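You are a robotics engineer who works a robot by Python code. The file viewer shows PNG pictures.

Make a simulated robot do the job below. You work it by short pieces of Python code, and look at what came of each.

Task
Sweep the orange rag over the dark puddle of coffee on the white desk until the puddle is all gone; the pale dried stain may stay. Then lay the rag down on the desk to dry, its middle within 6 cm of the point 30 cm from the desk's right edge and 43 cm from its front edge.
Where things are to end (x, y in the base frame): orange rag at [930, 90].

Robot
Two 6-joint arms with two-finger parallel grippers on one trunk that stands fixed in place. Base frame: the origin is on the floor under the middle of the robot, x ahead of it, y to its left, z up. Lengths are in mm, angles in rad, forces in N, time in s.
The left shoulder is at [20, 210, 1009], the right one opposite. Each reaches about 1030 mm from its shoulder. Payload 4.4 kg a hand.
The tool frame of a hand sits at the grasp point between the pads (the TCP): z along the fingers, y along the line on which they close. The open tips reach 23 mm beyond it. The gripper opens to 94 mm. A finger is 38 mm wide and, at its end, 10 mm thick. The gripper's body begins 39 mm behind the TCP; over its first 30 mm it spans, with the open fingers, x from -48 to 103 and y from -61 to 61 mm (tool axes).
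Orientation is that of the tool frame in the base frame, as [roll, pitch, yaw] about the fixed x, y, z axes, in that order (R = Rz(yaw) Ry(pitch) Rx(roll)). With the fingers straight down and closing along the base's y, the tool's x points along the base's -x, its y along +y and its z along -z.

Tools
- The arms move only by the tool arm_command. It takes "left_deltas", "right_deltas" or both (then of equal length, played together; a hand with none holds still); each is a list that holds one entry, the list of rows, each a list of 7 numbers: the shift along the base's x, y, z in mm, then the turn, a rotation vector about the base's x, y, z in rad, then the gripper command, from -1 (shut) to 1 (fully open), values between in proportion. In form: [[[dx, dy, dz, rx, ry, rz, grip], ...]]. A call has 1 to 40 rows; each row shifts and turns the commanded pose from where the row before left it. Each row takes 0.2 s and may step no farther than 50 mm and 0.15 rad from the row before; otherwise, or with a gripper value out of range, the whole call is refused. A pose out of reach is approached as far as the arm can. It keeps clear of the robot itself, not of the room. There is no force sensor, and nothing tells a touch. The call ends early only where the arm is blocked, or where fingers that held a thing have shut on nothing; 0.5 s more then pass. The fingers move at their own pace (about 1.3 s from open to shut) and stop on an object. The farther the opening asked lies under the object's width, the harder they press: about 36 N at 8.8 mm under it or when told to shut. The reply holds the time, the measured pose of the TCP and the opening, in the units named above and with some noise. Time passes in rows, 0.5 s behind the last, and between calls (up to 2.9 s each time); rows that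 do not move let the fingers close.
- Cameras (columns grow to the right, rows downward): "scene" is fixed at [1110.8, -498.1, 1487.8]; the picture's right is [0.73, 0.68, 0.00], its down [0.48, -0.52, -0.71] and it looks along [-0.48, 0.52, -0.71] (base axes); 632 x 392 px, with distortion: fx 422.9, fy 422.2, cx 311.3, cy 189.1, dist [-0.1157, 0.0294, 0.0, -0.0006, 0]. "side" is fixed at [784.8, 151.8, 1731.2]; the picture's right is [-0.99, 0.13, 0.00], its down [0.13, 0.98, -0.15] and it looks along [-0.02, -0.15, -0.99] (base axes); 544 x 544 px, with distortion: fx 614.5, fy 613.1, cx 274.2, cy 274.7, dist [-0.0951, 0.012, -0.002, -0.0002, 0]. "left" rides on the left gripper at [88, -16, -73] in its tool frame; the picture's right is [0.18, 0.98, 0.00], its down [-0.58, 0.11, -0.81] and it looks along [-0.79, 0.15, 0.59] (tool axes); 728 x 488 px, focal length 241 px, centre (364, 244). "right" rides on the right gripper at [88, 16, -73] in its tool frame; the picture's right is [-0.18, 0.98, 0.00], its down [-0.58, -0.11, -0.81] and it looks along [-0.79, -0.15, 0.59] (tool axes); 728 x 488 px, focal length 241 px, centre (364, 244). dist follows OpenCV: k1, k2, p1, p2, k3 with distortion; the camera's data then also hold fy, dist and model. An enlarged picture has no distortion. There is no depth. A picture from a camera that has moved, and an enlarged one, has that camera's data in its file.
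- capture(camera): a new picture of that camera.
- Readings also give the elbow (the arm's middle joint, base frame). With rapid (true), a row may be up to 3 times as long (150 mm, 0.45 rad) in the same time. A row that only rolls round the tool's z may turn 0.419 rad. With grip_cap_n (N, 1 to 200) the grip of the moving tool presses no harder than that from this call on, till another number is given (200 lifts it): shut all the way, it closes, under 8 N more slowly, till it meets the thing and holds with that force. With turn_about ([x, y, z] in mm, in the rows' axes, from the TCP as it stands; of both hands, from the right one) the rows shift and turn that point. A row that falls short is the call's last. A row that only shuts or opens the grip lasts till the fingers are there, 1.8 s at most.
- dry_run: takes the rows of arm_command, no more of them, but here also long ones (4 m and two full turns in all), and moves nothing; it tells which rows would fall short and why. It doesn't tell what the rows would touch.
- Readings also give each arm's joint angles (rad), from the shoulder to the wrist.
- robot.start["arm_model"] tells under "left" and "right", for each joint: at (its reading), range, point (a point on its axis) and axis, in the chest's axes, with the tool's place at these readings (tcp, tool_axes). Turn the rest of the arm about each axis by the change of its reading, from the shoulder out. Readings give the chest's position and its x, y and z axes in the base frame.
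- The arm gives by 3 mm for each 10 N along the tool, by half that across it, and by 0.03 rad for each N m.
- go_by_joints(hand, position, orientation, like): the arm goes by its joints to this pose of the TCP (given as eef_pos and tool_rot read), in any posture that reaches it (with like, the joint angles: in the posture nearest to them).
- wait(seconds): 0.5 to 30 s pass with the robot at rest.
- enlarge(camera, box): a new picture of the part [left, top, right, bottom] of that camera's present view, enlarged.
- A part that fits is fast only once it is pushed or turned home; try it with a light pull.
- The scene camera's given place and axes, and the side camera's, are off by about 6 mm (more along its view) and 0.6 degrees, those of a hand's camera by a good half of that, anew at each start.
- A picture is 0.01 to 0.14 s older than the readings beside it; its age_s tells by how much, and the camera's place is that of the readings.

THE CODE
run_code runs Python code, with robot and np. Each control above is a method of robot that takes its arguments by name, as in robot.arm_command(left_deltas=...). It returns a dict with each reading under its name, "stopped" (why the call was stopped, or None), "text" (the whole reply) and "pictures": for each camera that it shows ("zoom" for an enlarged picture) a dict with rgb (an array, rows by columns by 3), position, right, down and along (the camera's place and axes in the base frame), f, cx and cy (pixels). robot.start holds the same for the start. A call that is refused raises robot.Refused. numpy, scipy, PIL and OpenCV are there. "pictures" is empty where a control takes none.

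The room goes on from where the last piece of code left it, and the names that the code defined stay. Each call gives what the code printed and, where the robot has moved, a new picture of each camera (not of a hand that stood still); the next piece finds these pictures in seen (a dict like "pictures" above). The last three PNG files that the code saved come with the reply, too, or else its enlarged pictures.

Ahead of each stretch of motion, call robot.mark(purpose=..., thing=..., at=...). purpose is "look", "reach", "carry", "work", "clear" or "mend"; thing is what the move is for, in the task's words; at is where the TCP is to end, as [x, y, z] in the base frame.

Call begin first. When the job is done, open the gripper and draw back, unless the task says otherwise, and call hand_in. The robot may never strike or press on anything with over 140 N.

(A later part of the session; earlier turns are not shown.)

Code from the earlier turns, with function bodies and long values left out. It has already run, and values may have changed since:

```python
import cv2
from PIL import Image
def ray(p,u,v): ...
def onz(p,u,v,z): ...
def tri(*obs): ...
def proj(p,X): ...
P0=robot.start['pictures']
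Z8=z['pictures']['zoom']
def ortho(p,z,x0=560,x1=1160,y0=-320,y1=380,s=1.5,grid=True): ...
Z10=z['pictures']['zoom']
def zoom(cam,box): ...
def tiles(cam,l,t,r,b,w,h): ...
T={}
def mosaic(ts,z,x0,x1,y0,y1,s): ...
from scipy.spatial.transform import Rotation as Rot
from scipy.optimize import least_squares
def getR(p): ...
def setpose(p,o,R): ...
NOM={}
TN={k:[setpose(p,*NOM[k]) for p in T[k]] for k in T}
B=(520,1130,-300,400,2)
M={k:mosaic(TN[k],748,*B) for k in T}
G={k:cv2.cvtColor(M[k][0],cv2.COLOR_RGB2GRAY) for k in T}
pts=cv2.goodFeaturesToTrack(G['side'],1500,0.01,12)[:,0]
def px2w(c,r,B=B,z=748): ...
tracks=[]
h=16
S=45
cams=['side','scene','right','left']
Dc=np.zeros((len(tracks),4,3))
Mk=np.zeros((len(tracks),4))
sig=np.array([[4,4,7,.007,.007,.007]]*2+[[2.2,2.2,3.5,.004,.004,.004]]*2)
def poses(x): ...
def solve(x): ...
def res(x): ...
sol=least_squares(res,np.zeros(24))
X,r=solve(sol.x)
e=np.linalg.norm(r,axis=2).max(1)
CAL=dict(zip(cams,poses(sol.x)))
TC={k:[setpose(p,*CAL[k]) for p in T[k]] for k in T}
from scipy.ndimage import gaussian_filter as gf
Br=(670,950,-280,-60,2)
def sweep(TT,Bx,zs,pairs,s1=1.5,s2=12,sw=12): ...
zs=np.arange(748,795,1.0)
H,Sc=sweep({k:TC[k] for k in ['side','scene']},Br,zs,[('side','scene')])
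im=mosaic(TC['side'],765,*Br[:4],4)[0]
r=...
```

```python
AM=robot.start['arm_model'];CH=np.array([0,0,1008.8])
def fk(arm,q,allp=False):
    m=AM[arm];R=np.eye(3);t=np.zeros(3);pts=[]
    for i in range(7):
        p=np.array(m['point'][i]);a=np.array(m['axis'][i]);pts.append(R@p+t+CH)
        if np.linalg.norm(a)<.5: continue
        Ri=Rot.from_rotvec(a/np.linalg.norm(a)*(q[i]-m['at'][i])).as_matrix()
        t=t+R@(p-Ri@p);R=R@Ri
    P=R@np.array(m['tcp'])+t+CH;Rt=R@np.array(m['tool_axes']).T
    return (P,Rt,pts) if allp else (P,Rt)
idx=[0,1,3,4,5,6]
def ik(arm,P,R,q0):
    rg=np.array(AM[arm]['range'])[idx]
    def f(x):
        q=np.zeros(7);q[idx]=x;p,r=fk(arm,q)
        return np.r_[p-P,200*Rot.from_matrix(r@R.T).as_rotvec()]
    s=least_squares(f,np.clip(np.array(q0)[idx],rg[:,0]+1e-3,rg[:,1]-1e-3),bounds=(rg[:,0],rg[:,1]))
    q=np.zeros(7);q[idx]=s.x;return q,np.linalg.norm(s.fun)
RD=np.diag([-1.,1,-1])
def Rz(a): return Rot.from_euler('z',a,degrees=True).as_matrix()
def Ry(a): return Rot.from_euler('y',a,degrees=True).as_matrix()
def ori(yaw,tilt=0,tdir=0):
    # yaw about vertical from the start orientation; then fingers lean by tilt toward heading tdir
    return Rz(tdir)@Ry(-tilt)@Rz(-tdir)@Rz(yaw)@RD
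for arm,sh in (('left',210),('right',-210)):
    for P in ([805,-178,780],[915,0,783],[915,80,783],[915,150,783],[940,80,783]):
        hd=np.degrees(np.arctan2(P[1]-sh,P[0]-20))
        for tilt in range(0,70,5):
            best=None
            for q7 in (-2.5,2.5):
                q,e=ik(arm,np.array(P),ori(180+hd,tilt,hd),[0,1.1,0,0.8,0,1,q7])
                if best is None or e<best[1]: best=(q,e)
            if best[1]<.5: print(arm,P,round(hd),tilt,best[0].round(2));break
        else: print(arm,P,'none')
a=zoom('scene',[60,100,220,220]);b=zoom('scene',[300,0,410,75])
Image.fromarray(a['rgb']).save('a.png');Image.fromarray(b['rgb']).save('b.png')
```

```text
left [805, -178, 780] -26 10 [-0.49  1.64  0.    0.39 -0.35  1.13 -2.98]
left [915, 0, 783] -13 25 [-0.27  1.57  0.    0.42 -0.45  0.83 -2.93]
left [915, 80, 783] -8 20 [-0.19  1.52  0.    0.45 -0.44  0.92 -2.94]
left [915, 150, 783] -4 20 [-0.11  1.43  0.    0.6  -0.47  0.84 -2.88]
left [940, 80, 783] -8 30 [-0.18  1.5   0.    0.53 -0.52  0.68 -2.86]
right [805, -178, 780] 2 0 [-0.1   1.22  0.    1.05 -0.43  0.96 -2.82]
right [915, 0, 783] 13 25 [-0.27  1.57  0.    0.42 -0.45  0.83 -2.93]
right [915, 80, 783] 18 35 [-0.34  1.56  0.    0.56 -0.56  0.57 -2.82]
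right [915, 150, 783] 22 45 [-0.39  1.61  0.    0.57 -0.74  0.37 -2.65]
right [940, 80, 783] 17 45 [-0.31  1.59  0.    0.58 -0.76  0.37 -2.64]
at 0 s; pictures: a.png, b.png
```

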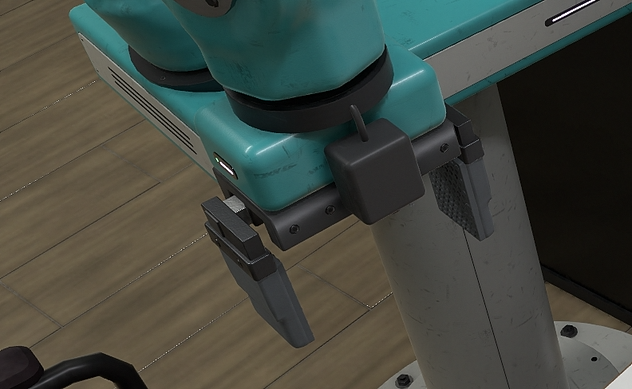

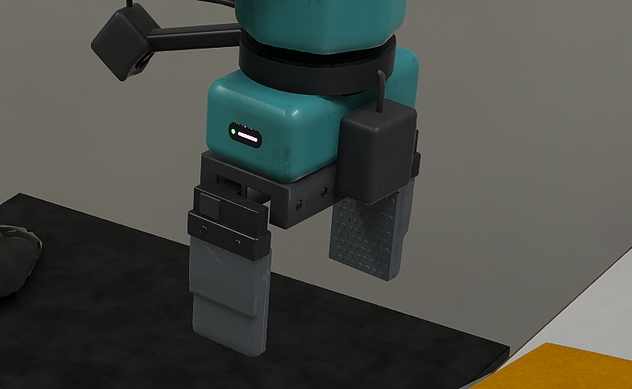

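```python
q=np.array(AM['left']['at'])
for q4 in (0.04,0.1,0.2,0.25,0.3,0.4,0.5,0.6,0.7):
    q[3]=q4;_,_,pts=fk('left',q,True);print(q4,np.linalg.norm(pts[5]-pts[1]).round(1),end='; ')
print()
for P,yaw,tilt in [([795,-178,782],-60,10),([795,-178,782],-60,13),([795,-178,782],-60,16),([795,-178,782],-50,12),([790,-170,850],-60,15),([800,-170,900],-60,15),([860,-80,900],-20,25),([905,-20,790],0,28),([905,80,783],0,28),([905,160,783],0,28),([935,80,783],0,28),([910,80,880],0,28)]:
    q,e=ik('left',np.array(P),ori(yaw,tilt,yaw),[0,1.1,0,0.8,0,1,0]);_,_,pts=fk('left',q,True)
    print(P,yaw,tilt,q.round(2),round(e,1),np.linalg.norm(pts[5]-pts[1]).round(1),pts[3].round())
m=mosaic(TC['side'],764,*Br)[0];hsv=cv2.cvtColor(m,cv2.COLOR_RGB2HSV)
mk=((hsv[...,0]>5)&(hsv[...,0]<20)&(hsv[...,1]>110)&(hsv[...,2]>110)).astype(np.uint8)
r,c=np.nonzero(mk);xy=np.stack([Br[1]-r/2,Br[3]-c/2],1);print(xy.mean(0),np.linalg.eigh(np.cov(xy.T)))
```

```text
0.04 843.2; 0.1 845.9; 0.2 848.6; 0.25 849.2; 0.3 849.2; 0.4 847.8; 0.5 844.2; 0.6 838.6; 0.7 831.0; 
[795, -178, 782] -60 10 [-0.48  1.6   0.    0.45 -0.24  1.12 -0.47] 0.0 842.8 [ 433.  -13. 1032.]
[795, -178, 782] -60 13 [-0.48  1.54  0.    0.57 -0.22  1.01 -0.47] 0.0 835.4 [ 436.   -2. 1056.]
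[795, -178, 782] -60 16 [-0.47  1.51  0.    0.66 -0.2   0.91 -0.48] 0.0 828.3 [ 438.    6. 1072.]
[795, -178, 782] -50 12 [-0.49  1.54  0.    0.6  -0.27  0.99 -0.26] 0.0 834.7 [ 435.   -4. 1060.]
[790, -170, 850] -60 15 [-0.49  1.39  0.    0.74 -0.2   0.97 -0.46] 0.0 821.0 [ 432.   16. 1126.]
[800, -170, 900] -60 15 [-0.51  1.39  0.    0.61 -0.19  1.1  -0.48] 0.0 832.3 [ 429.   12. 1128.]
[860, -80, 900] -20 25 [-0.41  1.28  0.    0.86 -0.49  0.75  0.31] 0.0 815.4 [ 442.   70. 1161.]
[905, -20, 790] 0 28 [-0.3   1.48  0.    0.71 -0.74  0.69  0.73] 0.0 836.5 [ 468.   80. 1059.]
[905, 80, 783] 0 28 [-0.18  1.35  0.    0.93 -0.81  0.56  0.73] 0.0 815.3 [ 478.  152. 1096.]
[905, 160, 783] 0 28 [-0.09  1.29  0.    0.99 -0.79  0.51  0.64] 0.0 806.5 [ 479.  202. 1108.]
[935, 80, 783] 0 28 [-0.19  1.51  0.    0.54 -0.61  0.74  0.48] 0.0 844.8 [ 481.  124. 1028.]
[910, 80, 880] 0 28 [-0.23  1.25  0.    0.88 -0.68  0.69  0.61] 0.0 817.7 [ 465.  149. 1145.]
[ 807.73316758 -176.27650478] EighResult(eigenvalues=array([1528.40453297, 3788.1685081 ]), eigenvectors=array([[ 0.21167031, -0.97734113],
       [-0.97734113, -0.21167031]]))
at 0 s; pictures: none, as the robot has not moved
```

```python
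from scipy.spatial.transform import Slerp
from scipy.interpolate import PchipInterpolator
def rpy(r): return Rot.from_euler('xyz',r).as_matrix()
cur={'P':np.array(robot.start['left_eef_pos'],float),'R':rpy(robot.start['left_tool_rot']),'g':1.0}
def plan(wps,step=42,rstep=0.12,g=None,nmin=2,ramp=0.25):
    Ps=[cur['P']]+[np.array(w[0],float) for w in wps];Rs=[cur['R']]
    for w in wps: Rs.append(w[1] if w[1] is not None else Rs[-1])
    Rr=Rot.from_matrix(Rs)
    seg=[max(np.linalg.norm(Ps[i+1]-Ps[i])/step,(Rr[i+1]*Rr[i].inv()).magnitude()/rstep,1e-3) for i in range(len(wps))]
    s=np.r_[0,np.cumsum(seg)];fp=PchipInterpolator(s,np.array(Ps));fr=Slerp(s,Rr)
    n=max(nmin,int(np.ceil(s[-1]/(1-ramp))))
    while True:
        t=(np.arange(n)+.5)/n;v=np.minimum(1,np.minimum(t,1-t)/ramp);u=np.clip(np.r_[0,np.cumsum(v)]/v.sum()*s[-1],0,s[-1])
        P=fp(u);R=fr(u);dP=np.diff(P,axis=0);dR=(R[1:]*R[:-1].inv()).as_rotvec()
        if np.linalg.norm(dP,axis=1).max()<49.5 and np.linalg.norm(dR,axis=1).max()<.148: break
        n+=1
    gg=cur['g'] if g is None else g
    return [[*map(float,a),*map(float,b),float(gg)] for a,b in zip(dP,dR)],(Ps[-1],Rs[-1],gg)
LOG=[]
def rep(r):
    LOG.append(r);P=np.array(r['left_eef_pos']);R=rpy(r['left_tool_rot'])
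    print('t',r['clock'],'pos',P,'err',(P-cur['P']).round(1),'rot err',Rot.from_matrix(R@cur['R'].T).as_rotvec().round(3),'w',r['left_gripper_width'],'stopped',r['stopped'],r['left_joint angles'])
def go(wps,**k):
    rows,end=plan(wps,**k);r=robot.arm_command(left_deltas=[rows]);cur['P'],cur['R'],cur['g']=end;rep(r);return r
RG=ori(-65,11,-65)
wp=[([770,-125,900],ori(-58,10,-62)),([795,-172,835],RG)]
rows,_=plan(wp+[([795,-172,778],RG)]);d=robot.dry_run(left_deltas=[rows]);print(len(rows),d['text'])
```

```text
20 every row is in reach
at 0 s; pictures: scene, side
```

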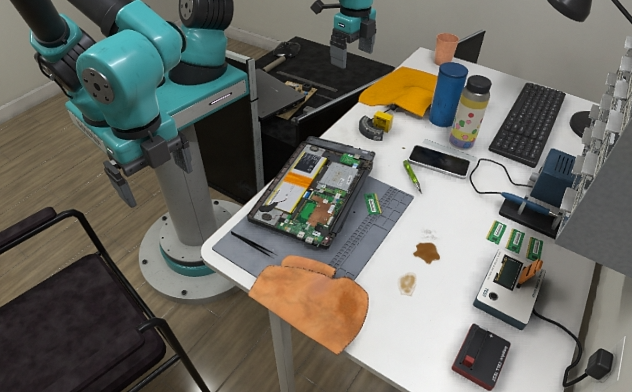

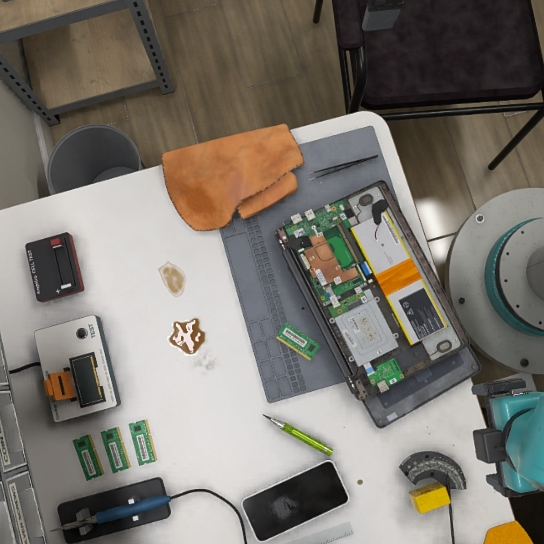

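```python
robot.mark(purpose='reach',thing='orange rag',at=[795,-172,782])
r=go(wp)
```

```text
t 4.1 pos [ 793.9 -172.3  835.1] err [-1.1 -0.3  0.1] rot err [-0.003 -0.002 -0.   ] w 93.8 stopped None [-0.492, 1.492, 0.0, 0.541, -0.211, 1.124, -0.564]
at 4 s; pictures: scene, left, side
```

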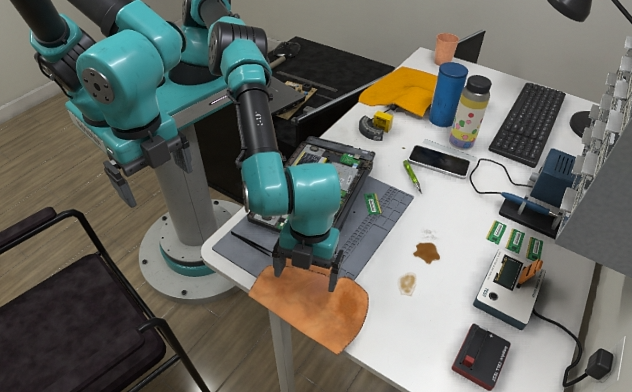

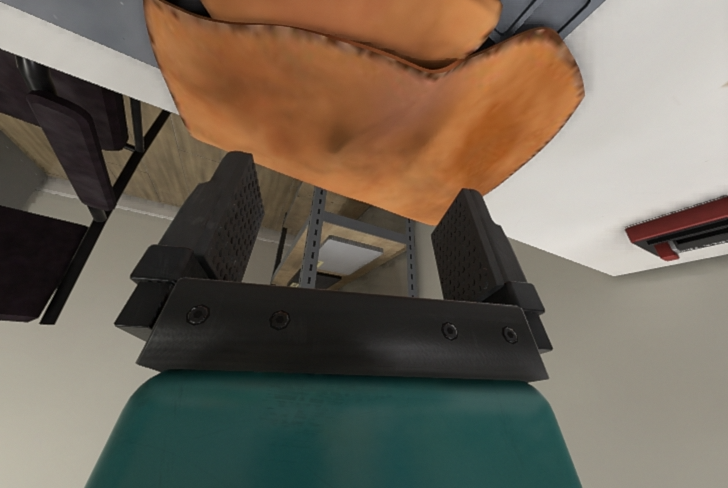

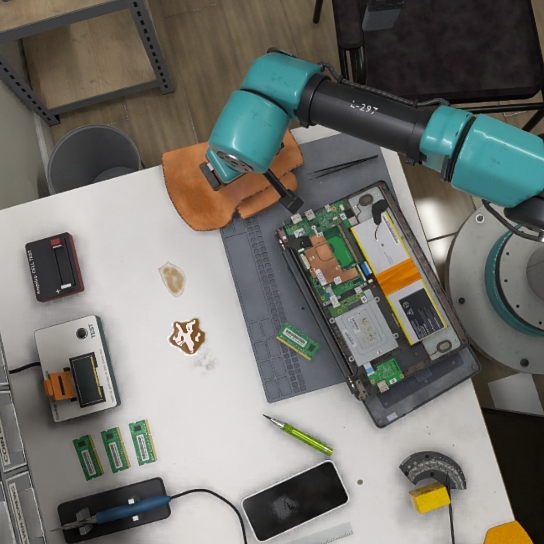

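```python
def calp(p,cam):
    if cam=='left':
        x=sol.x.reshape(4,6)[3]*sig[3];R=getR(p)
        return setpose(p,p['position']+R@x[:3],R@Rot.from_rotvec(x[3:]).as_matrix())
    return setpose(p,*CAL[cam])
def tips(r):
    P=np.array(r['left_eef_pos']);R=rpy(r['left_tool_rot']);w=r['left_gripper_width']/2
    return np.array([P+R@[x,s*y,23] for s in (-1,1) for x in (-19,19) for y in (w,w+10)])
def draw(p,X,col=(255,0,0)):
    im=np.ascontiguousarray(p['rgb']).copy()
    for u,v in proj(p,X): cv2.circle(im,(int(round(u)),int(round(v))),2,col,-1)
    return im
a=calp(zoom('scene',[260,240,356,300]),'scene')
uv=proj(calp(P0['right'],'right'),tips(r));print(uv)
b=calp(zoom('right',[410,110,560,210]),'right')
c=calp(zoom('left',[190,80,520,300]),'left')
for n,p in zip('abc',(a,b,c)): Image.fromarray(draw(p,tips(r))).save(n+'.png')
HA,HB,HC=a,b,c
```

```text
[[447.37617331 169.83138265]
 [445.01174083 165.22726165]
 [471.3092221  154.27024553]
 [469.31142869 149.19546587]
 [466.00421832 206.10468462]
 [467.67706941 209.36212964]
 [486.95400412 194.01100204]
 [488.35077743 197.55907501]]
at 4 s; pictures: a.png, b.png, c.png
```

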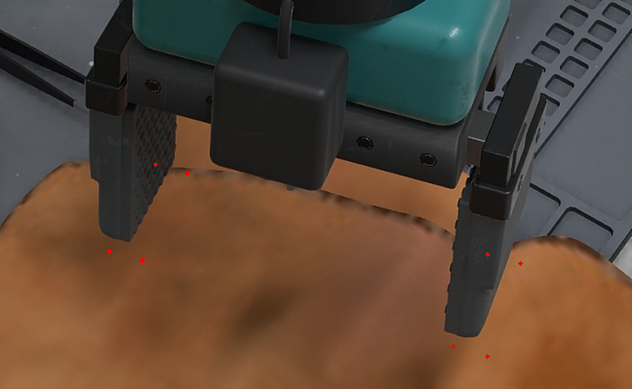

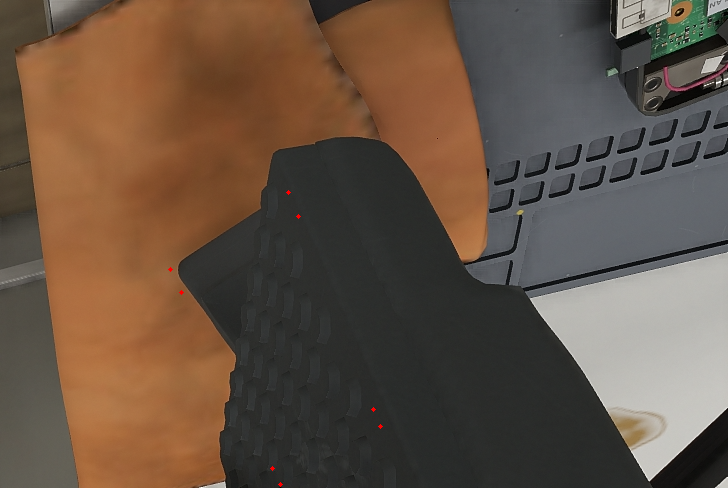

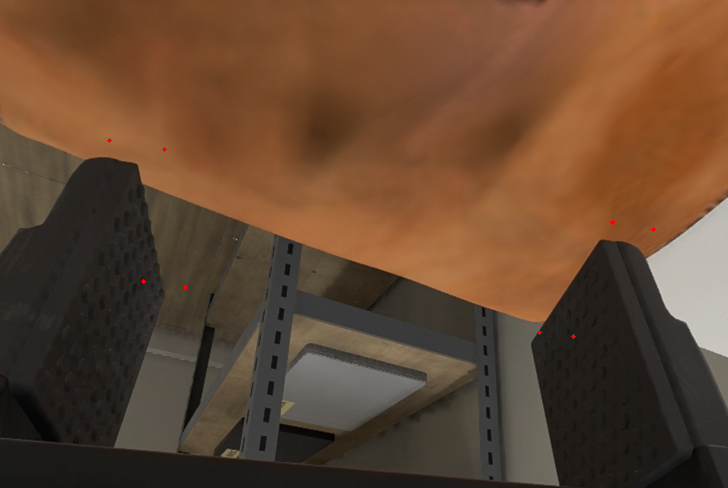

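```python
GL=zoom('left',[170,130,540,378]);GR=zoom('right',[170,110,540,358])
SL=zoom('scene',[300,0,410,75]);SR=zoom('scene',[60,100,220,220])
HL=tiles('left',0,0,728,260,182,122)
Image.fromarray(GL['rgb']).save('a.png');Image.fromarray(GR['rgb']).save('b.png')
Bq=(640,1130,-290,0,2)
Image.fromarray(np.hstack([mosaic(TC['side'],756,*Bq)[0],mosaic([calp(p,'left') for p in HL],756,*Bq)[0]])).save('c.png')
```

```text
at 4 s; pictures: a.png, b.png, c.png
```

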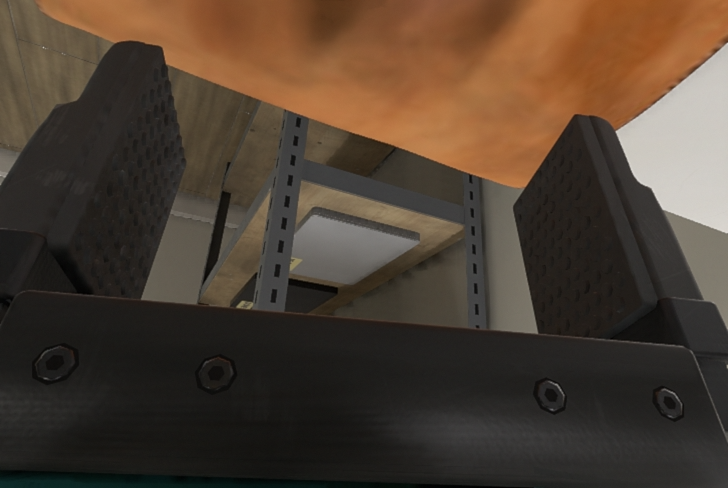

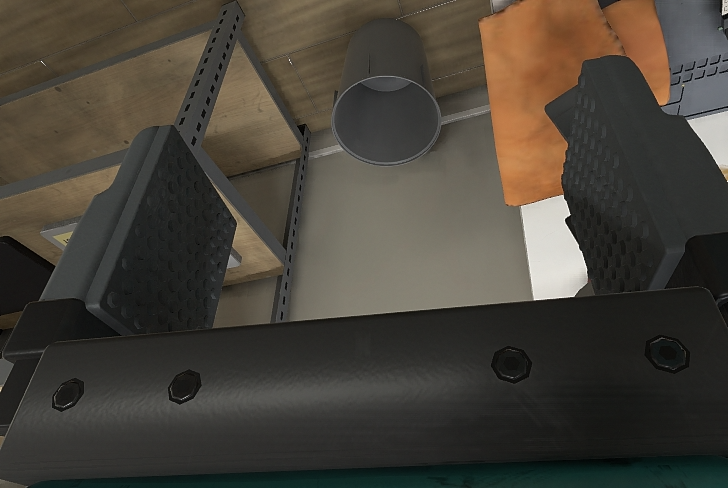

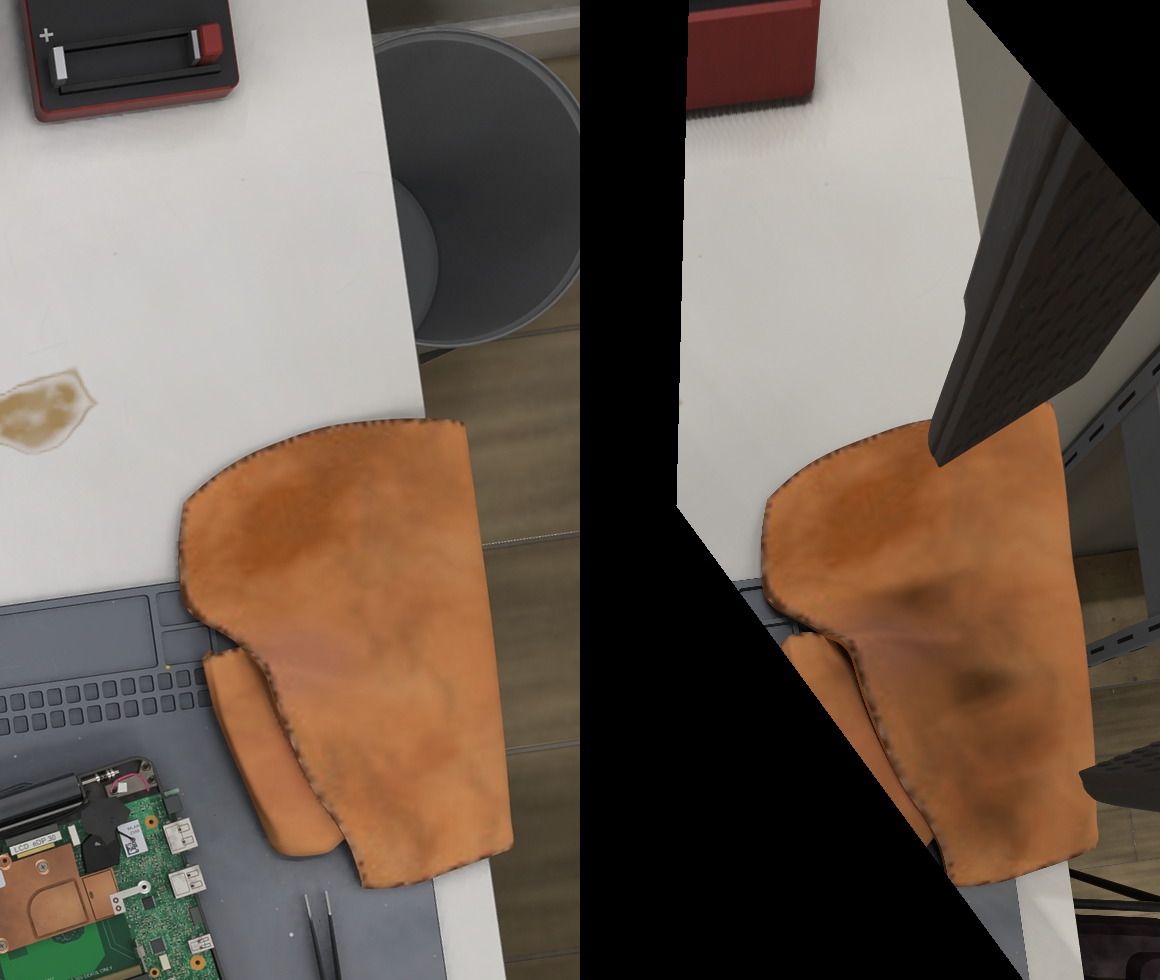

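```python
S0=robot.start
poseL0=(np.array(S0['left_eef_pos']),rpy(S0['left_tool_rot']));poseR0=(np.array(S0['right_eef_pos']),rpy(S0['right_tool_rot']));poseL1=(np.array(LOG[0]['left_eef_pos']),rpy(LOG[0]['left_tool_rot']))
def dcam(p,u,v): d=np.array([(u-p['cx'])/p['f'],(v-p['cy'])/p['f'],1]);return d/np.linalg.norm(d)
NL1=(GL['position'],getR(GL))
print('cam in tool',poseL1[1].T@(NL1[0]-poseL1[0]),poseL0[1].T@(NOM['left'][0]-poseL0[0]),poseR0[1].T@(NOM['right'][0]-poseR0[0]))
def mk(o,r_,d_,a_): return (np.array(o,float),getR({'right':np.array(r_),'down':np.array(d_),'along':np.array(a_)}))
TL=(np.array([88.,-16,-73]),poseL1[1].T@NL1[1]);TR=(np.array([88.,16,-73]),poseR0[1].T@NOM['right'][1])
I0=(np.zeros(3),np.eye(3))
# (cam idx, nominal cam pose, gripper pose, dir, feature, sigma)
ob=[]
for uv,ft in [((55,363),('s',1,-2)),((216,374),('s',1,-1)),((550,396),('s',1,1)),((669,404),('s',1,2)),((162,46),('t',1,-1)),((576,113),('t',1,1)),((513,206),('t',-1,1)),((186,165),('t',-1,-1))]: ob.append((3,TL,I0,dcam(GL,*uv),ft,.15 if ft[0]=='s' else .6))
for uv,ft in [((68,395),('s',1,-2)),((184,386),('s',1,-1)),((512,364),('s',1,1)),((667,354),('s',1,2)),((174,123),('t',1,-1)),((583,60),('t',1,1)),((237,222),('t',-1,-1)),((561,182),('t',-1,1))]: ob.append((2,TR,I0,dcam(GR,*uv),ft,.15 if ft[0]=='s' else .6))
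for p,gp,l in [(SL,poseL0,[((305,193),('s',-1,-2)),((326,180),('s',-1,-1)),((329,260),('t',1,1)),((389,282),('t',-1,1))]),(SR,poseR0,[((294,229),('s',-1,-2)),((329,209),('s',-1,-1)),((444,147),('s',-1,2)),((480,241),('t',-1,1))]),(HA,poseL1,[((153,86),('s',-1,-2)),((365,143),('s',-1,1)),((428,160),('s',-1,2)),((131,242),('t',-1,-1)),((445,333),('t',-1,1))])]:
    for uv,ft in l: ob.append((1,NOM['scene'],gp,dcam(p,*uv),ft,1.2))
# hover-view tracks (from the two mosaics)
cl=calp(GL,'left');ex=[]
for (c1,r1),(c2,r2) in [((243,180),(246,184)),((185,502),(189,499)),((513,847),(518,847))]:
    a=px2w(c1,r1,Bq,756);b=px2w(c2,r2,Bq,756)
    da=CAL['side'][1].T@(a-CAL['side'][0]);db=getR(cl).T@(b-cl['position']);ex.append((da/np.linalg.norm(da),db/np.linalg.norm(db)))
X,rr=solve(sol.x);e=np.linalg.norm(rr,axis=2).max(1)
def app(n,x): return n[0]+n[1]@x[:3],n[1]@Rot.from_rotvec(x[3:]).as_matrix()
def res2(y):
    x=y[:24].reshape(4,6)*sig;sx,y1,y2,sz,ta,tb,tc=y[24:]
    out=[res(y[:24]),[(ta-47.5)/.7,(tb-18.2)/.8,(tc-22.2)/.7]]
    for j,n,gp,d,ft,s in ob:
        o,R=app(n,x[j])
        F=[ft[1]*sx,np.sign(ft[2])*(y1 if abs(ft[2])==1 else y2),sz] if ft[0]=='s' else [ft[1]*tb,ft[2]*ta,tc]
        out.append(np.cross(gp[0]+gp[1]@F-o,R@d)/s)
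    return np.concatenate(out)
sol2=least_squares(res2,np.r_[sol.x,22,25,42,-47,47.5,18,22])
print((sol2.x[:24].reshape(4,6)*sig).round(4),sol2.x[24:].round(1),np.abs(sol2.fun[-3*len(ob):]).max())
X2,_=solve(sol2.x[:24])
for a,b,ee in zip(X,X2,e):
    if ee<.5 and a[2]<758 and not (a[0]>980): print(a.round(1),b.round(1))
x=sol2.x[:24].reshape(4,6)*sig
for da,db in ex:
    o1,R1=app(NOM['side'],x[0]);o2,R2=app(NL1,x[3]);A=np.stack([R1@da,-R2@db],1);t=np.linalg.lstsq(A,o2-o1,rcond=None)[0];print((o1+t[0]*A[:,0]).round(1),(o2-t[1]*A[:,1]).round(1))
```

```text
cam in tool [ 86.31947668 -17.03458928 -73.52823072] [ 89.18374077 -16.19111095 -74.10127062] [ 86.52846405  14.70784908 -74.1792025 ]
[[-5.5665e+00  3.9234e+00 -6.1799e+00  5.2000e-03  5.6000e-03 -9.0000e-04]
 [ 8.0110e-01 -3.6592e+00  4.0648e+00  3.8000e-03 -1.8000e-03  2.2000e-03]
 [ 6.3790e-01  4.3720e+00  4.8003e+00 -1.9000e-03  5.9000e-03 -9.7000e-03]
 [ 2.7661e+00 -1.2705e+00  5.7846e+00  5.6000e-03  3.9000e-03 -8.9000e-03]] [ 26.3  21.3  38.8 -49.4  47.7  18.4  22.2] 3.676546063057534
[ 663.1 -145.1  756.7] [ 666.8 -145.5  754.8]
[892.6  65.2 753.4] [896.3  66.9 750.1]
[685.8 252.8 754.8] [687.6 254.5 750.7]
[ 614.4 -216.6  756.7] [ 618.3 -217.6  755.1]
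[790.1  40.8 754.9] [793.4  42.  751.9]
[794.9 193.6 756.1] [797.5 195.5 752.5]
[956.3 272.4 753.6] [959.3 275.5 749.4]
[712.  158.8 757.4] [714.4 160.2 753.8]
[ 675.6 -138.2  756.7] [ 679.3 -138.5  754.7]
[670.4 342.1 755.1] [671.6 344.2 750.7]
[884.7  74.7 753.5] [888.3  76.5 750.2]
[676.3 336.7 755. ] [677.6 338.8 750.5]
[1046.5 -121.   749.1] [1046.6 -122.8  749.6]
[883.7 -92.1 751.1] [884.3 -94.3 751.7]
[ 711.3 -255.7  758. ] [ 709.8 -255.4  758. ]
at 4 s; pictures: none, as the robot has not moved
```

```python
sol=sol2;sol.x=sol2.x[:24];CAL=dict(zip(cams,poses(sol.x)))
TC={k:[setpose(p,*CAL[k]) for p in T[k]] for k in T}
r=go([([797,-172,787],RG)],step=20)
a=calp(zoom('scene',[235,245,395,360]),'scene');b=calp(zoom('right',[405,85,545,180]),'right')
Image.fromarray(a['rgb']).save('a.png');Image.fromarray(b['rgb']).save('b.png')
```

```text
t 5.4 pos [ 796.1 -172.4  786.2] err [-0.9 -0.4 -0.8] rot err [-0.003 -0.002 -0.   ] w 93.8 stopped None [-0.473, 1.569, 0.0, 0.494, -0.215, 1.093, -0.576]
at 5 s; pictures: scene, left, side, a.png, b.png
```

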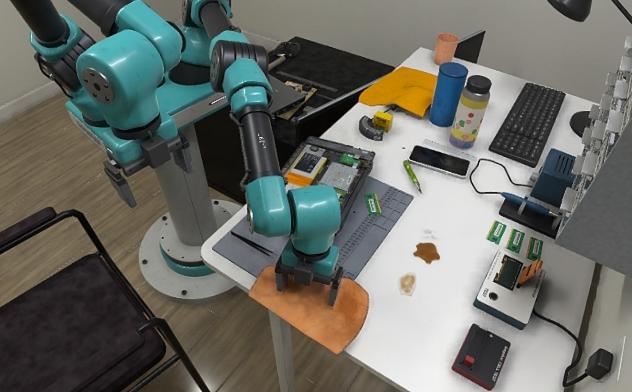

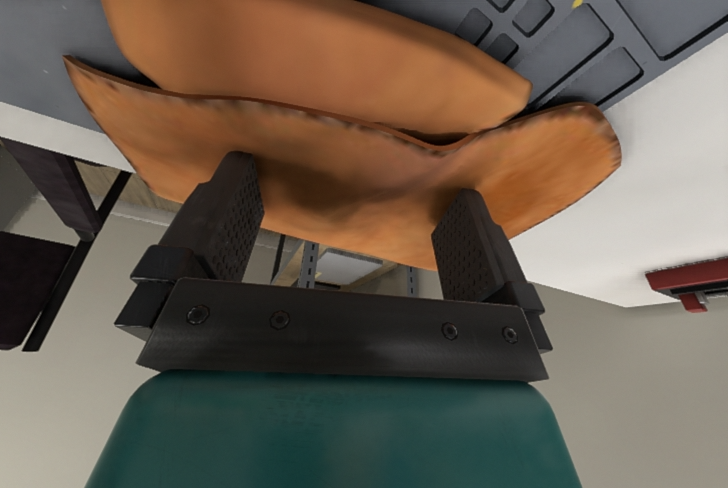

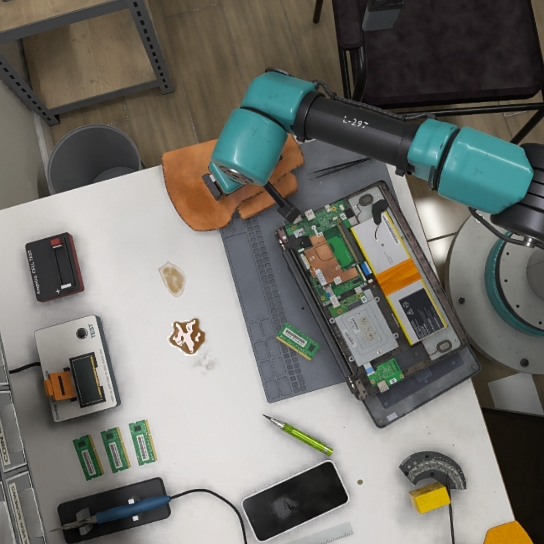

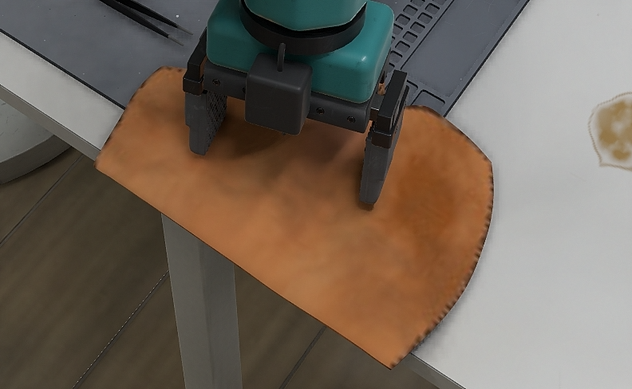

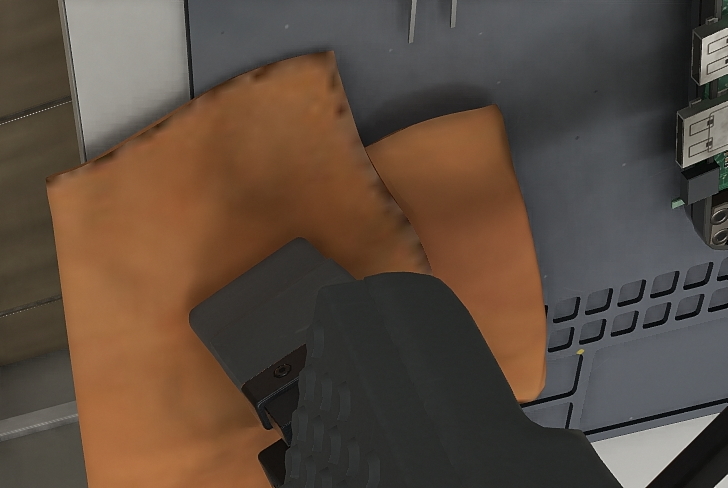

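```python
n10=zoom('right',[400,85,520,165]);n8=zoom('scene',[245,240,355,310])
def dif(a,b):
    A=cv2.cvtColor(a['rgb'],cv2.COLOR_RGB2GRAY);Bb=cv2.cvtColor(b['rgb'],cv2.COLOR_RGB2GRAY);return np.dstack([A,Bb,Bb])
Image.fromarray(dif(Z10,n10)).save('a.png');Image.fromarray(dif(Z8,n8)).save('b.png')
Image.fromarray(zoom('left',[170,60,540,308])['rgb']).save('c.png')
```

```text
at 5 s; pictures: a.png, b.png, c.png
```

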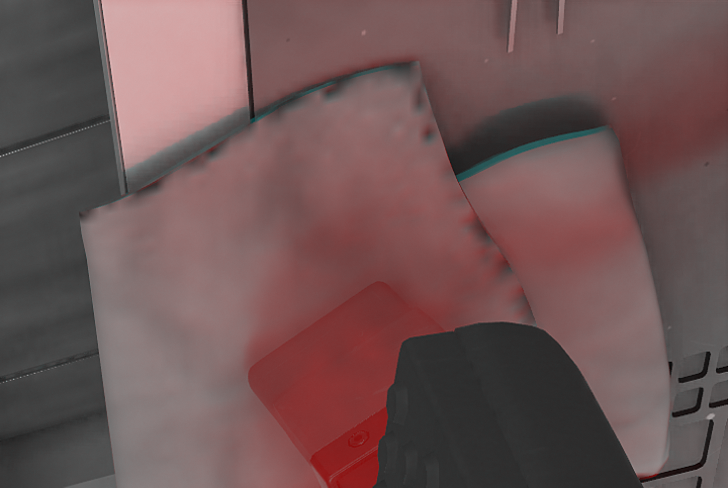

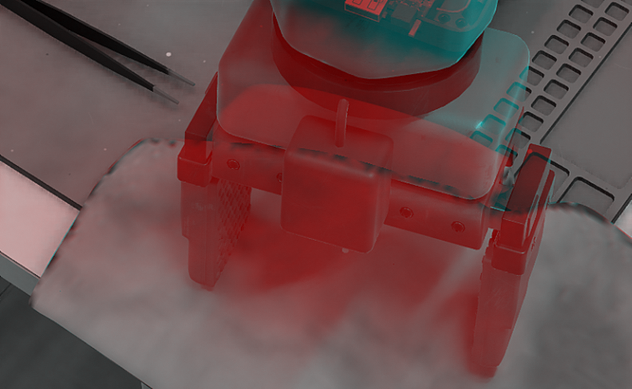

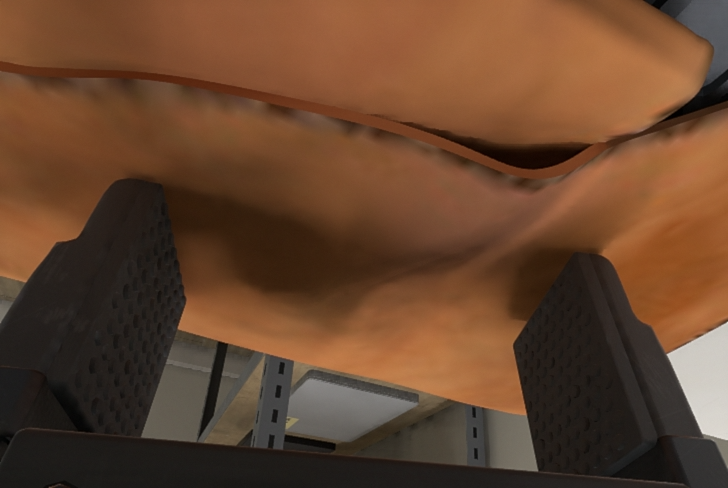

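```python
robot.mark(purpose='reach',thing='orange rag',at=[797,-172,780])
r=go([([797,-172,780],RG)],step=10)
Image.fromarray(zoom('left',[170,60,540,308])['rgb']).save('a.png');Image.fromarray(zoom('scene',[260,255,360,320])['rgb']).save('b.png')
```

```text
t 6.2 pos [ 797.1 -171.3  781.2] err [0.1 0.7 1.2] rot err [-0.003 -0.002 -0.   ] w 93.8 stopped None [-0.469, 1.574, 0.0, 0.494, -0.215, 1.087, -0.578]
at 6 s; pictures: scene, left, side, a.png, b.png
```

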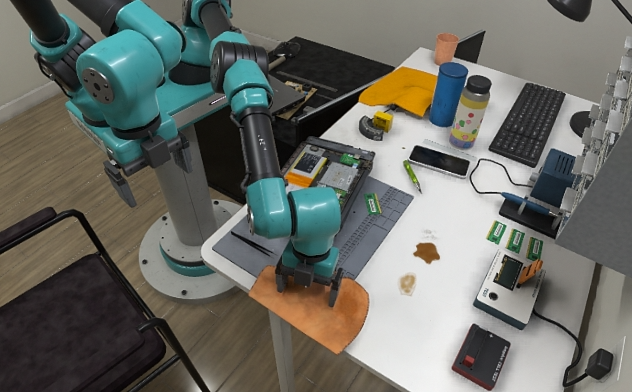

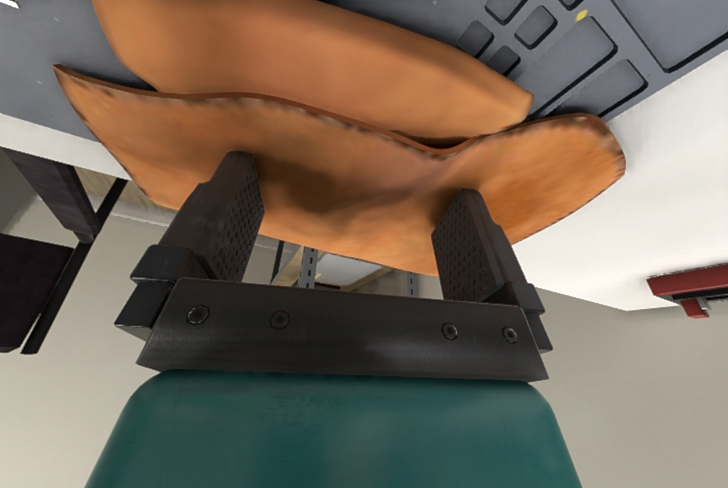

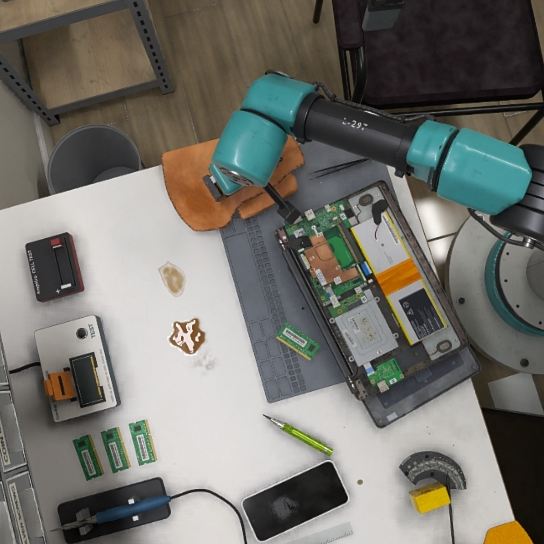

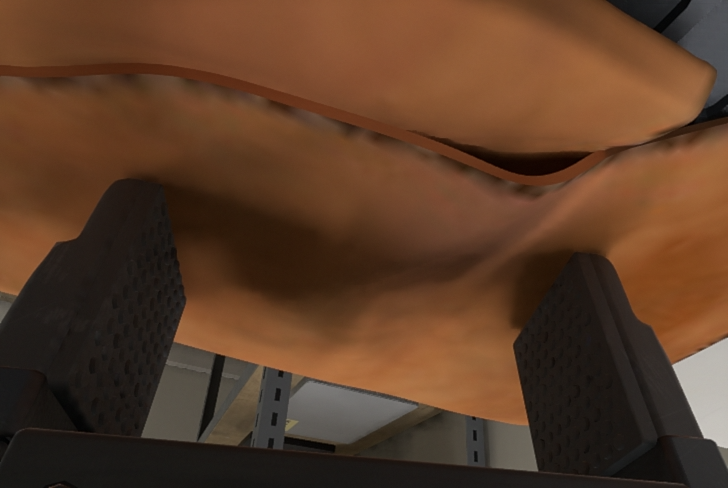

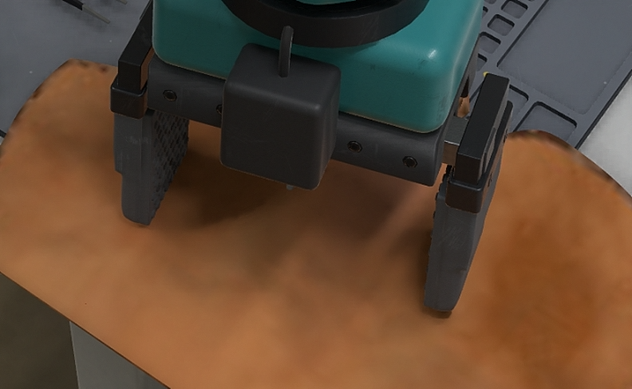

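```python
r=robot.arm_command(left_deltas=[[[0,0,0,0,0,0,-1]]]);cur['g']=-1;rep(r)
Image.fromarray(zoom('scene',[235,245,395,360])['rgb']).save('a.png');Image.fromarray(zoom('side',[140,100,340,300])['rgb']).save('b.png')
```

```text
t 8.3 pos [ 796.2 -172.4  780.5] err [-0.8 -0.4  0.5] rot err [-0.003 -0.008 -0.002] w 7.2 stopped None [-0.473, 1.571, 0.0, 0.503, -0.223, 1.079, -0.571]
at 9 s; pictures: scene, left, side, a.png, b.png
```

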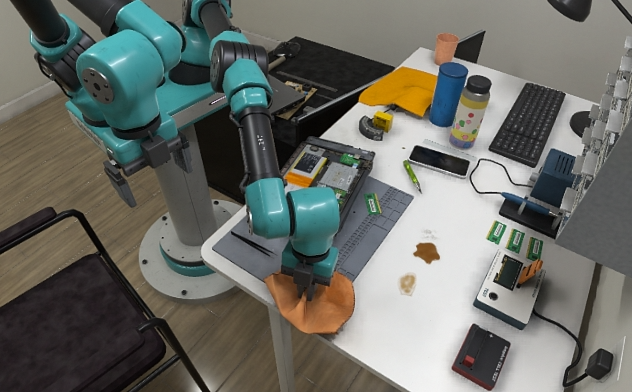

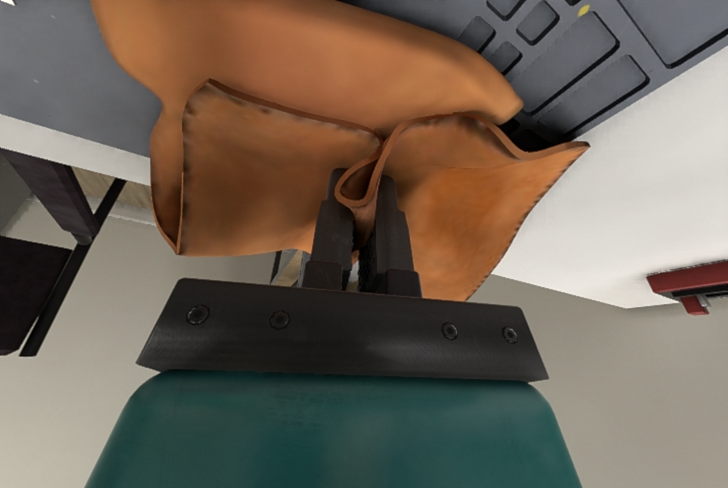

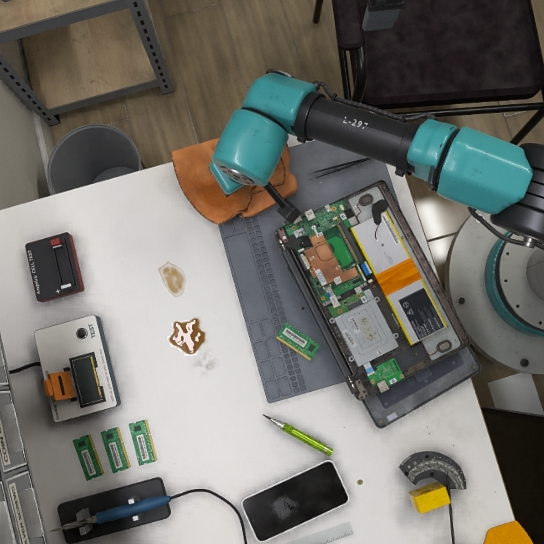

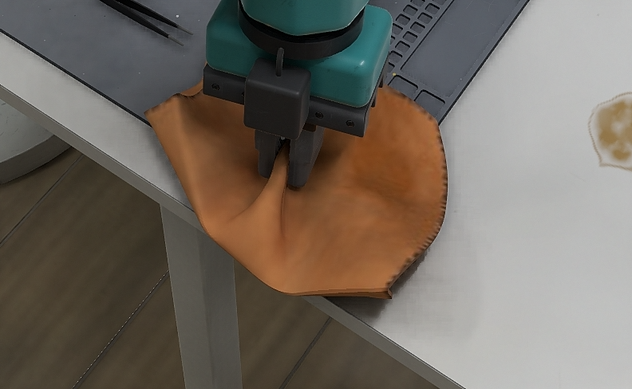

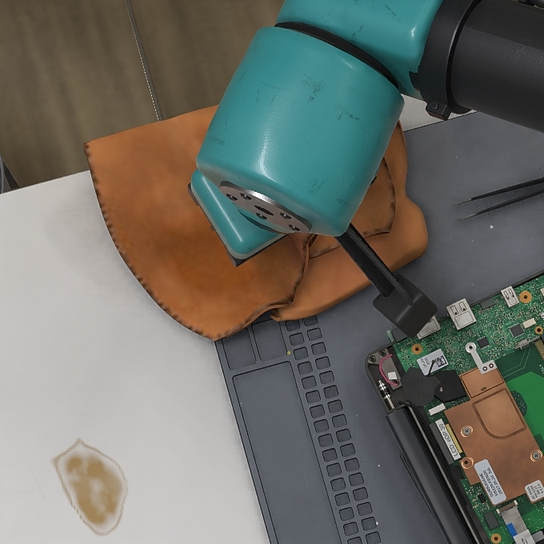

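```python
wp=[([805,-170,840],ori(-62,16,-58)),([865,-115,915],ori(-35,28,-35))]
for P,R in wp:
    q,e=ik('left',np.array(P),R,[0,1.1,0,0.8,0,1,0]);_,_,pts=fk('left',q,True);print(q.round(2),e,np.linalg.norm(pts[5]-pts[1]))
rows,_=plan(wp,step=28,rstep=.1);d=robot.dry_run(left_deltas=[rows]);print(d['text'])
if 'every row' in d['text']:
    robot.mark(purpose='carry',thing='orange rag',at=[915,0,785])
    r=go(wp,step=28,rstep=.1)
    Image.fromarray(zoom('scene',[250,190,490,360])['rgb']).save('a.png');Image.fromarray(zoom('right',[400,80,620,260])['rgb']).save('b.png')
```

```text
[-0.48  1.45  0.    0.62 -0.2   1.   -0.53] 5.0368103986164e-13 831.1746852667013
[-0.43  1.33  0.    0.7  -0.29  0.79 -0.08] 3.3573394303581474e-13 827.2366070865332
every row is in reach
t 11.0 pos [ 865.1 -113.7  915.7] err [0.1 1.3 0.7] rot err [ 0.003 -0.001 -0.003] w 7.3 stopped None [-0.429, 1.328, 0.0, 0.698, -0.293, 0.794, -0.082]
at 12 s; pictures: scene, left, side, a.png, b.png
```

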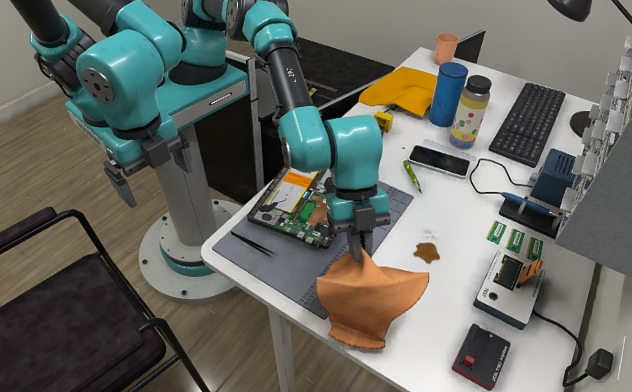

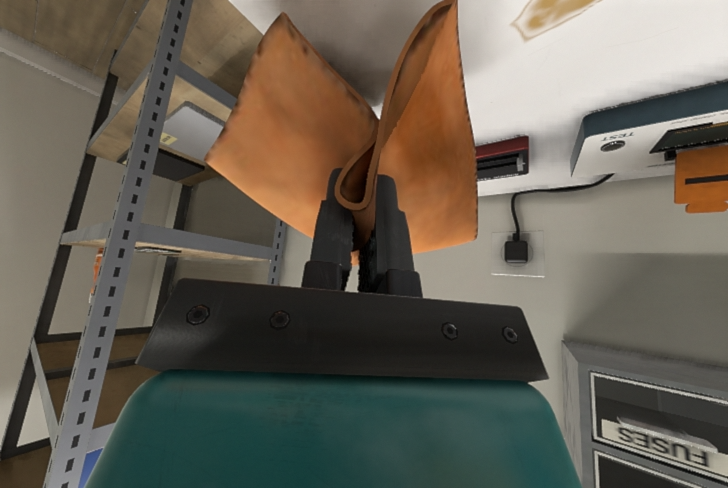

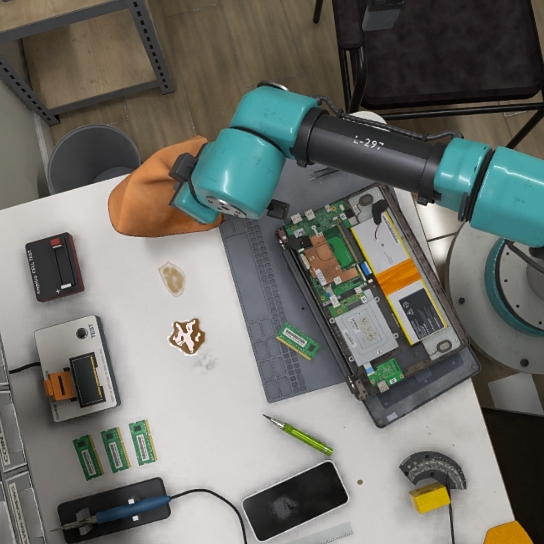

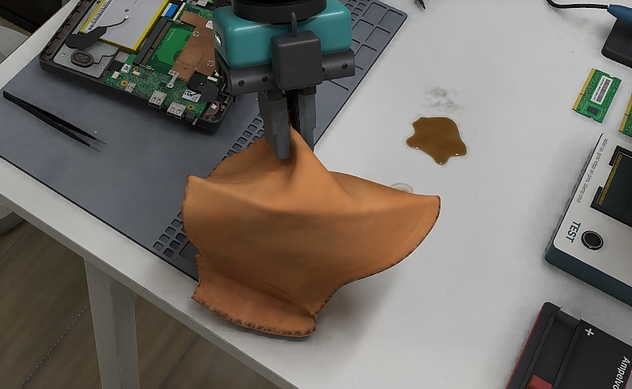

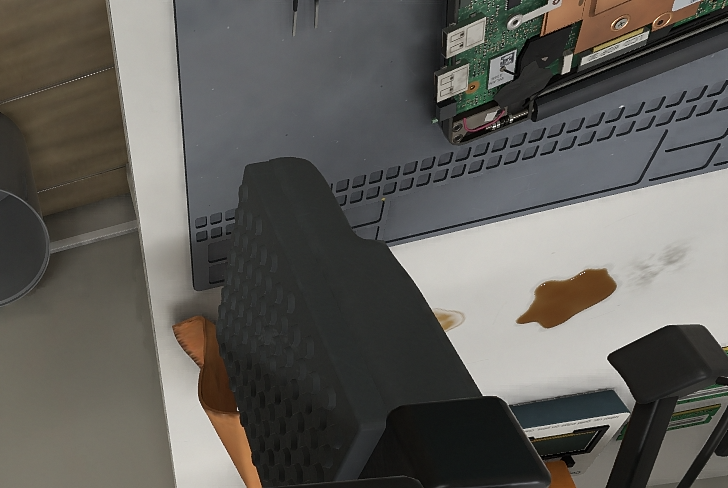

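```python
sa=calp(zoom('scene',[250,190,490,360]),'scene');rb=calp(zoom('right',[400,80,620,260]),'right');lc=calp(seen['left'],'left');sd=calp(zoom('side',[90,110,250,270]),'side')
print('A',tri((sa,189,177),(lc,206,160)));print('B',tri((sa,440,197),(lc,477,238)));print('low',tri((sa,192,298),(rb,173,327)))
for uv in [(313,334),(260,332),(192,298)]: print(onz(sa,*uv,755).round(),onz(sa,*uv,775).round())
Image.fromarray(sd['rgb']).save('a.png');Image.fromarray(zoom('scene',[290,240,470,360])['rgb']).save('b.png');Image.fromarray(robot.capture(camera='right')['pictures']['right']['rgb']).save('c.png')
```

```text
A (array([ 831.6, -186.9,  884.5]), [2.2, 2.2])
B (array([982.3, -70.5, 889.6]), [3.9, 3.9])
low (array([ 862.6, -215.5,  779.8]), [3.9, 3.9])
[ 948. -166.  755.] [ 953. -175.  775.]
[ 915. -194.  755.] [ 921. -202.  775.]
[ 854. -210.  755.] [ 861. -218.  775.]
at 17 s; pictures: a.png, b.png, c.png
```

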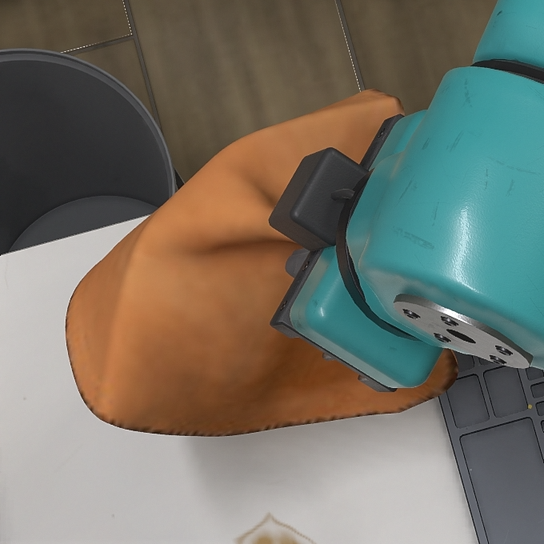

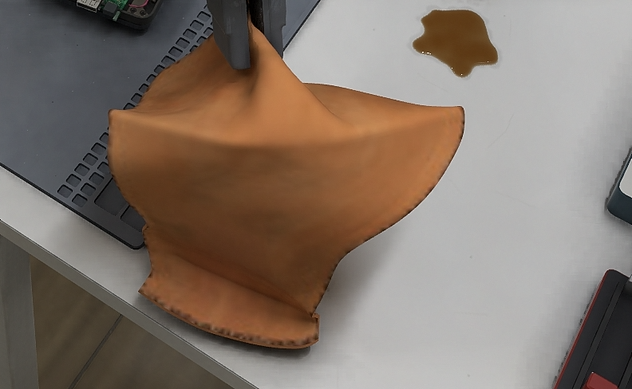

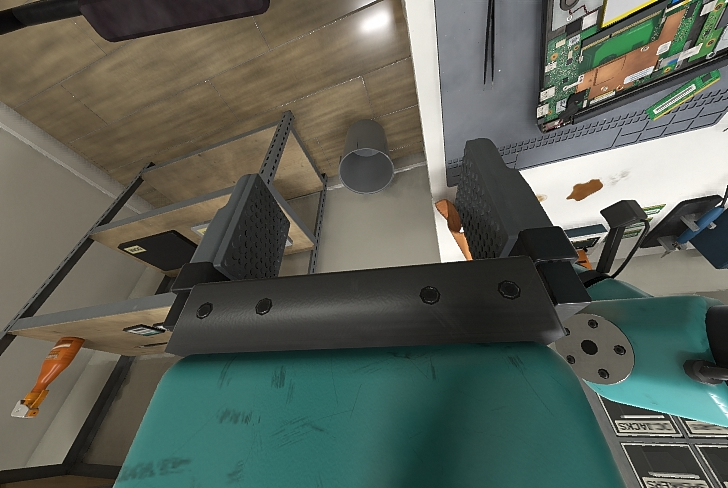

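```python
RW=ori(15,31,8)
for P in [(805,15,912),(850,22,885),(895,28,835),(915,32,785),(915,110,783),(930,80,783),(935,70,783)]:
    q,e=ik('left',np.array(P),RW,[0,1.1,0,0.8,0,1,0]);_,_,pts=fk('left',q,True);print(P,q.round(2),round(e,2),np.linalg.norm(pts[5]-pts[1]).round())
wp=[([822,-40,917],ori(-5,30,-10)),([812,15,908],RW),([852,25,878],RW)]
rows,_=plan(wp,step=26,rstep=.1);d=robot.dry_run(left_deltas=[rows]);print(len(rows),d['text'])
if 'every row' in d['text']:
    robot.mark(purpose='carry',thing='orange rag',at=[915,35,785])
    r=go(wp,step=26,rstep=.1)
    Image.fromarray(zoom('scene',[320,170,520,320])['rgb']).save('a.png');Image.fromarray(zoom('right',[480,110,660,240])['rgb']).save('b.png')
```

```text
(805, 15, 912) [-0.33  1.01  0.    1.49 -1.24  0.57  1.56] 0.0 727.0
(850, 22, 885) [-0.3   1.13  0.    1.28 -1.12  0.58  1.39] 0.0 767.0
(895, 28, 835) [-0.27  1.3   0.    1.01 -1.    0.61  1.21] 0.0 809.0
(915, 32, 785) [-0.24  1.43  0.    0.82 -0.93  0.63  1.11] 0.0 830.0
(915, 110, 783) [-0.15  1.35  0.    0.96 -1.    0.54  1.11] 0.0 816.0
(930, 80, 783) [-0.19  1.44  0.    0.75 -0.86  0.63  0.99] 0.0 835.0
(935, 70, 783) [-0.2   1.49  0.    0.65 -0.81  0.68  0.93] 0.0 842.0
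15 every row is in reach
t 23.8 pos [852.   25.3 877.6] err [ 0.   0.3 -0.4] rot err [ 0.006 -0.003 -0.   ] w 7.4 stopped None [-0.293, 1.134, 0.0, 1.283, -1.141, 0.578, 1.4]
at 24 s; pictures: scene, left, side, a.png, b.png
```

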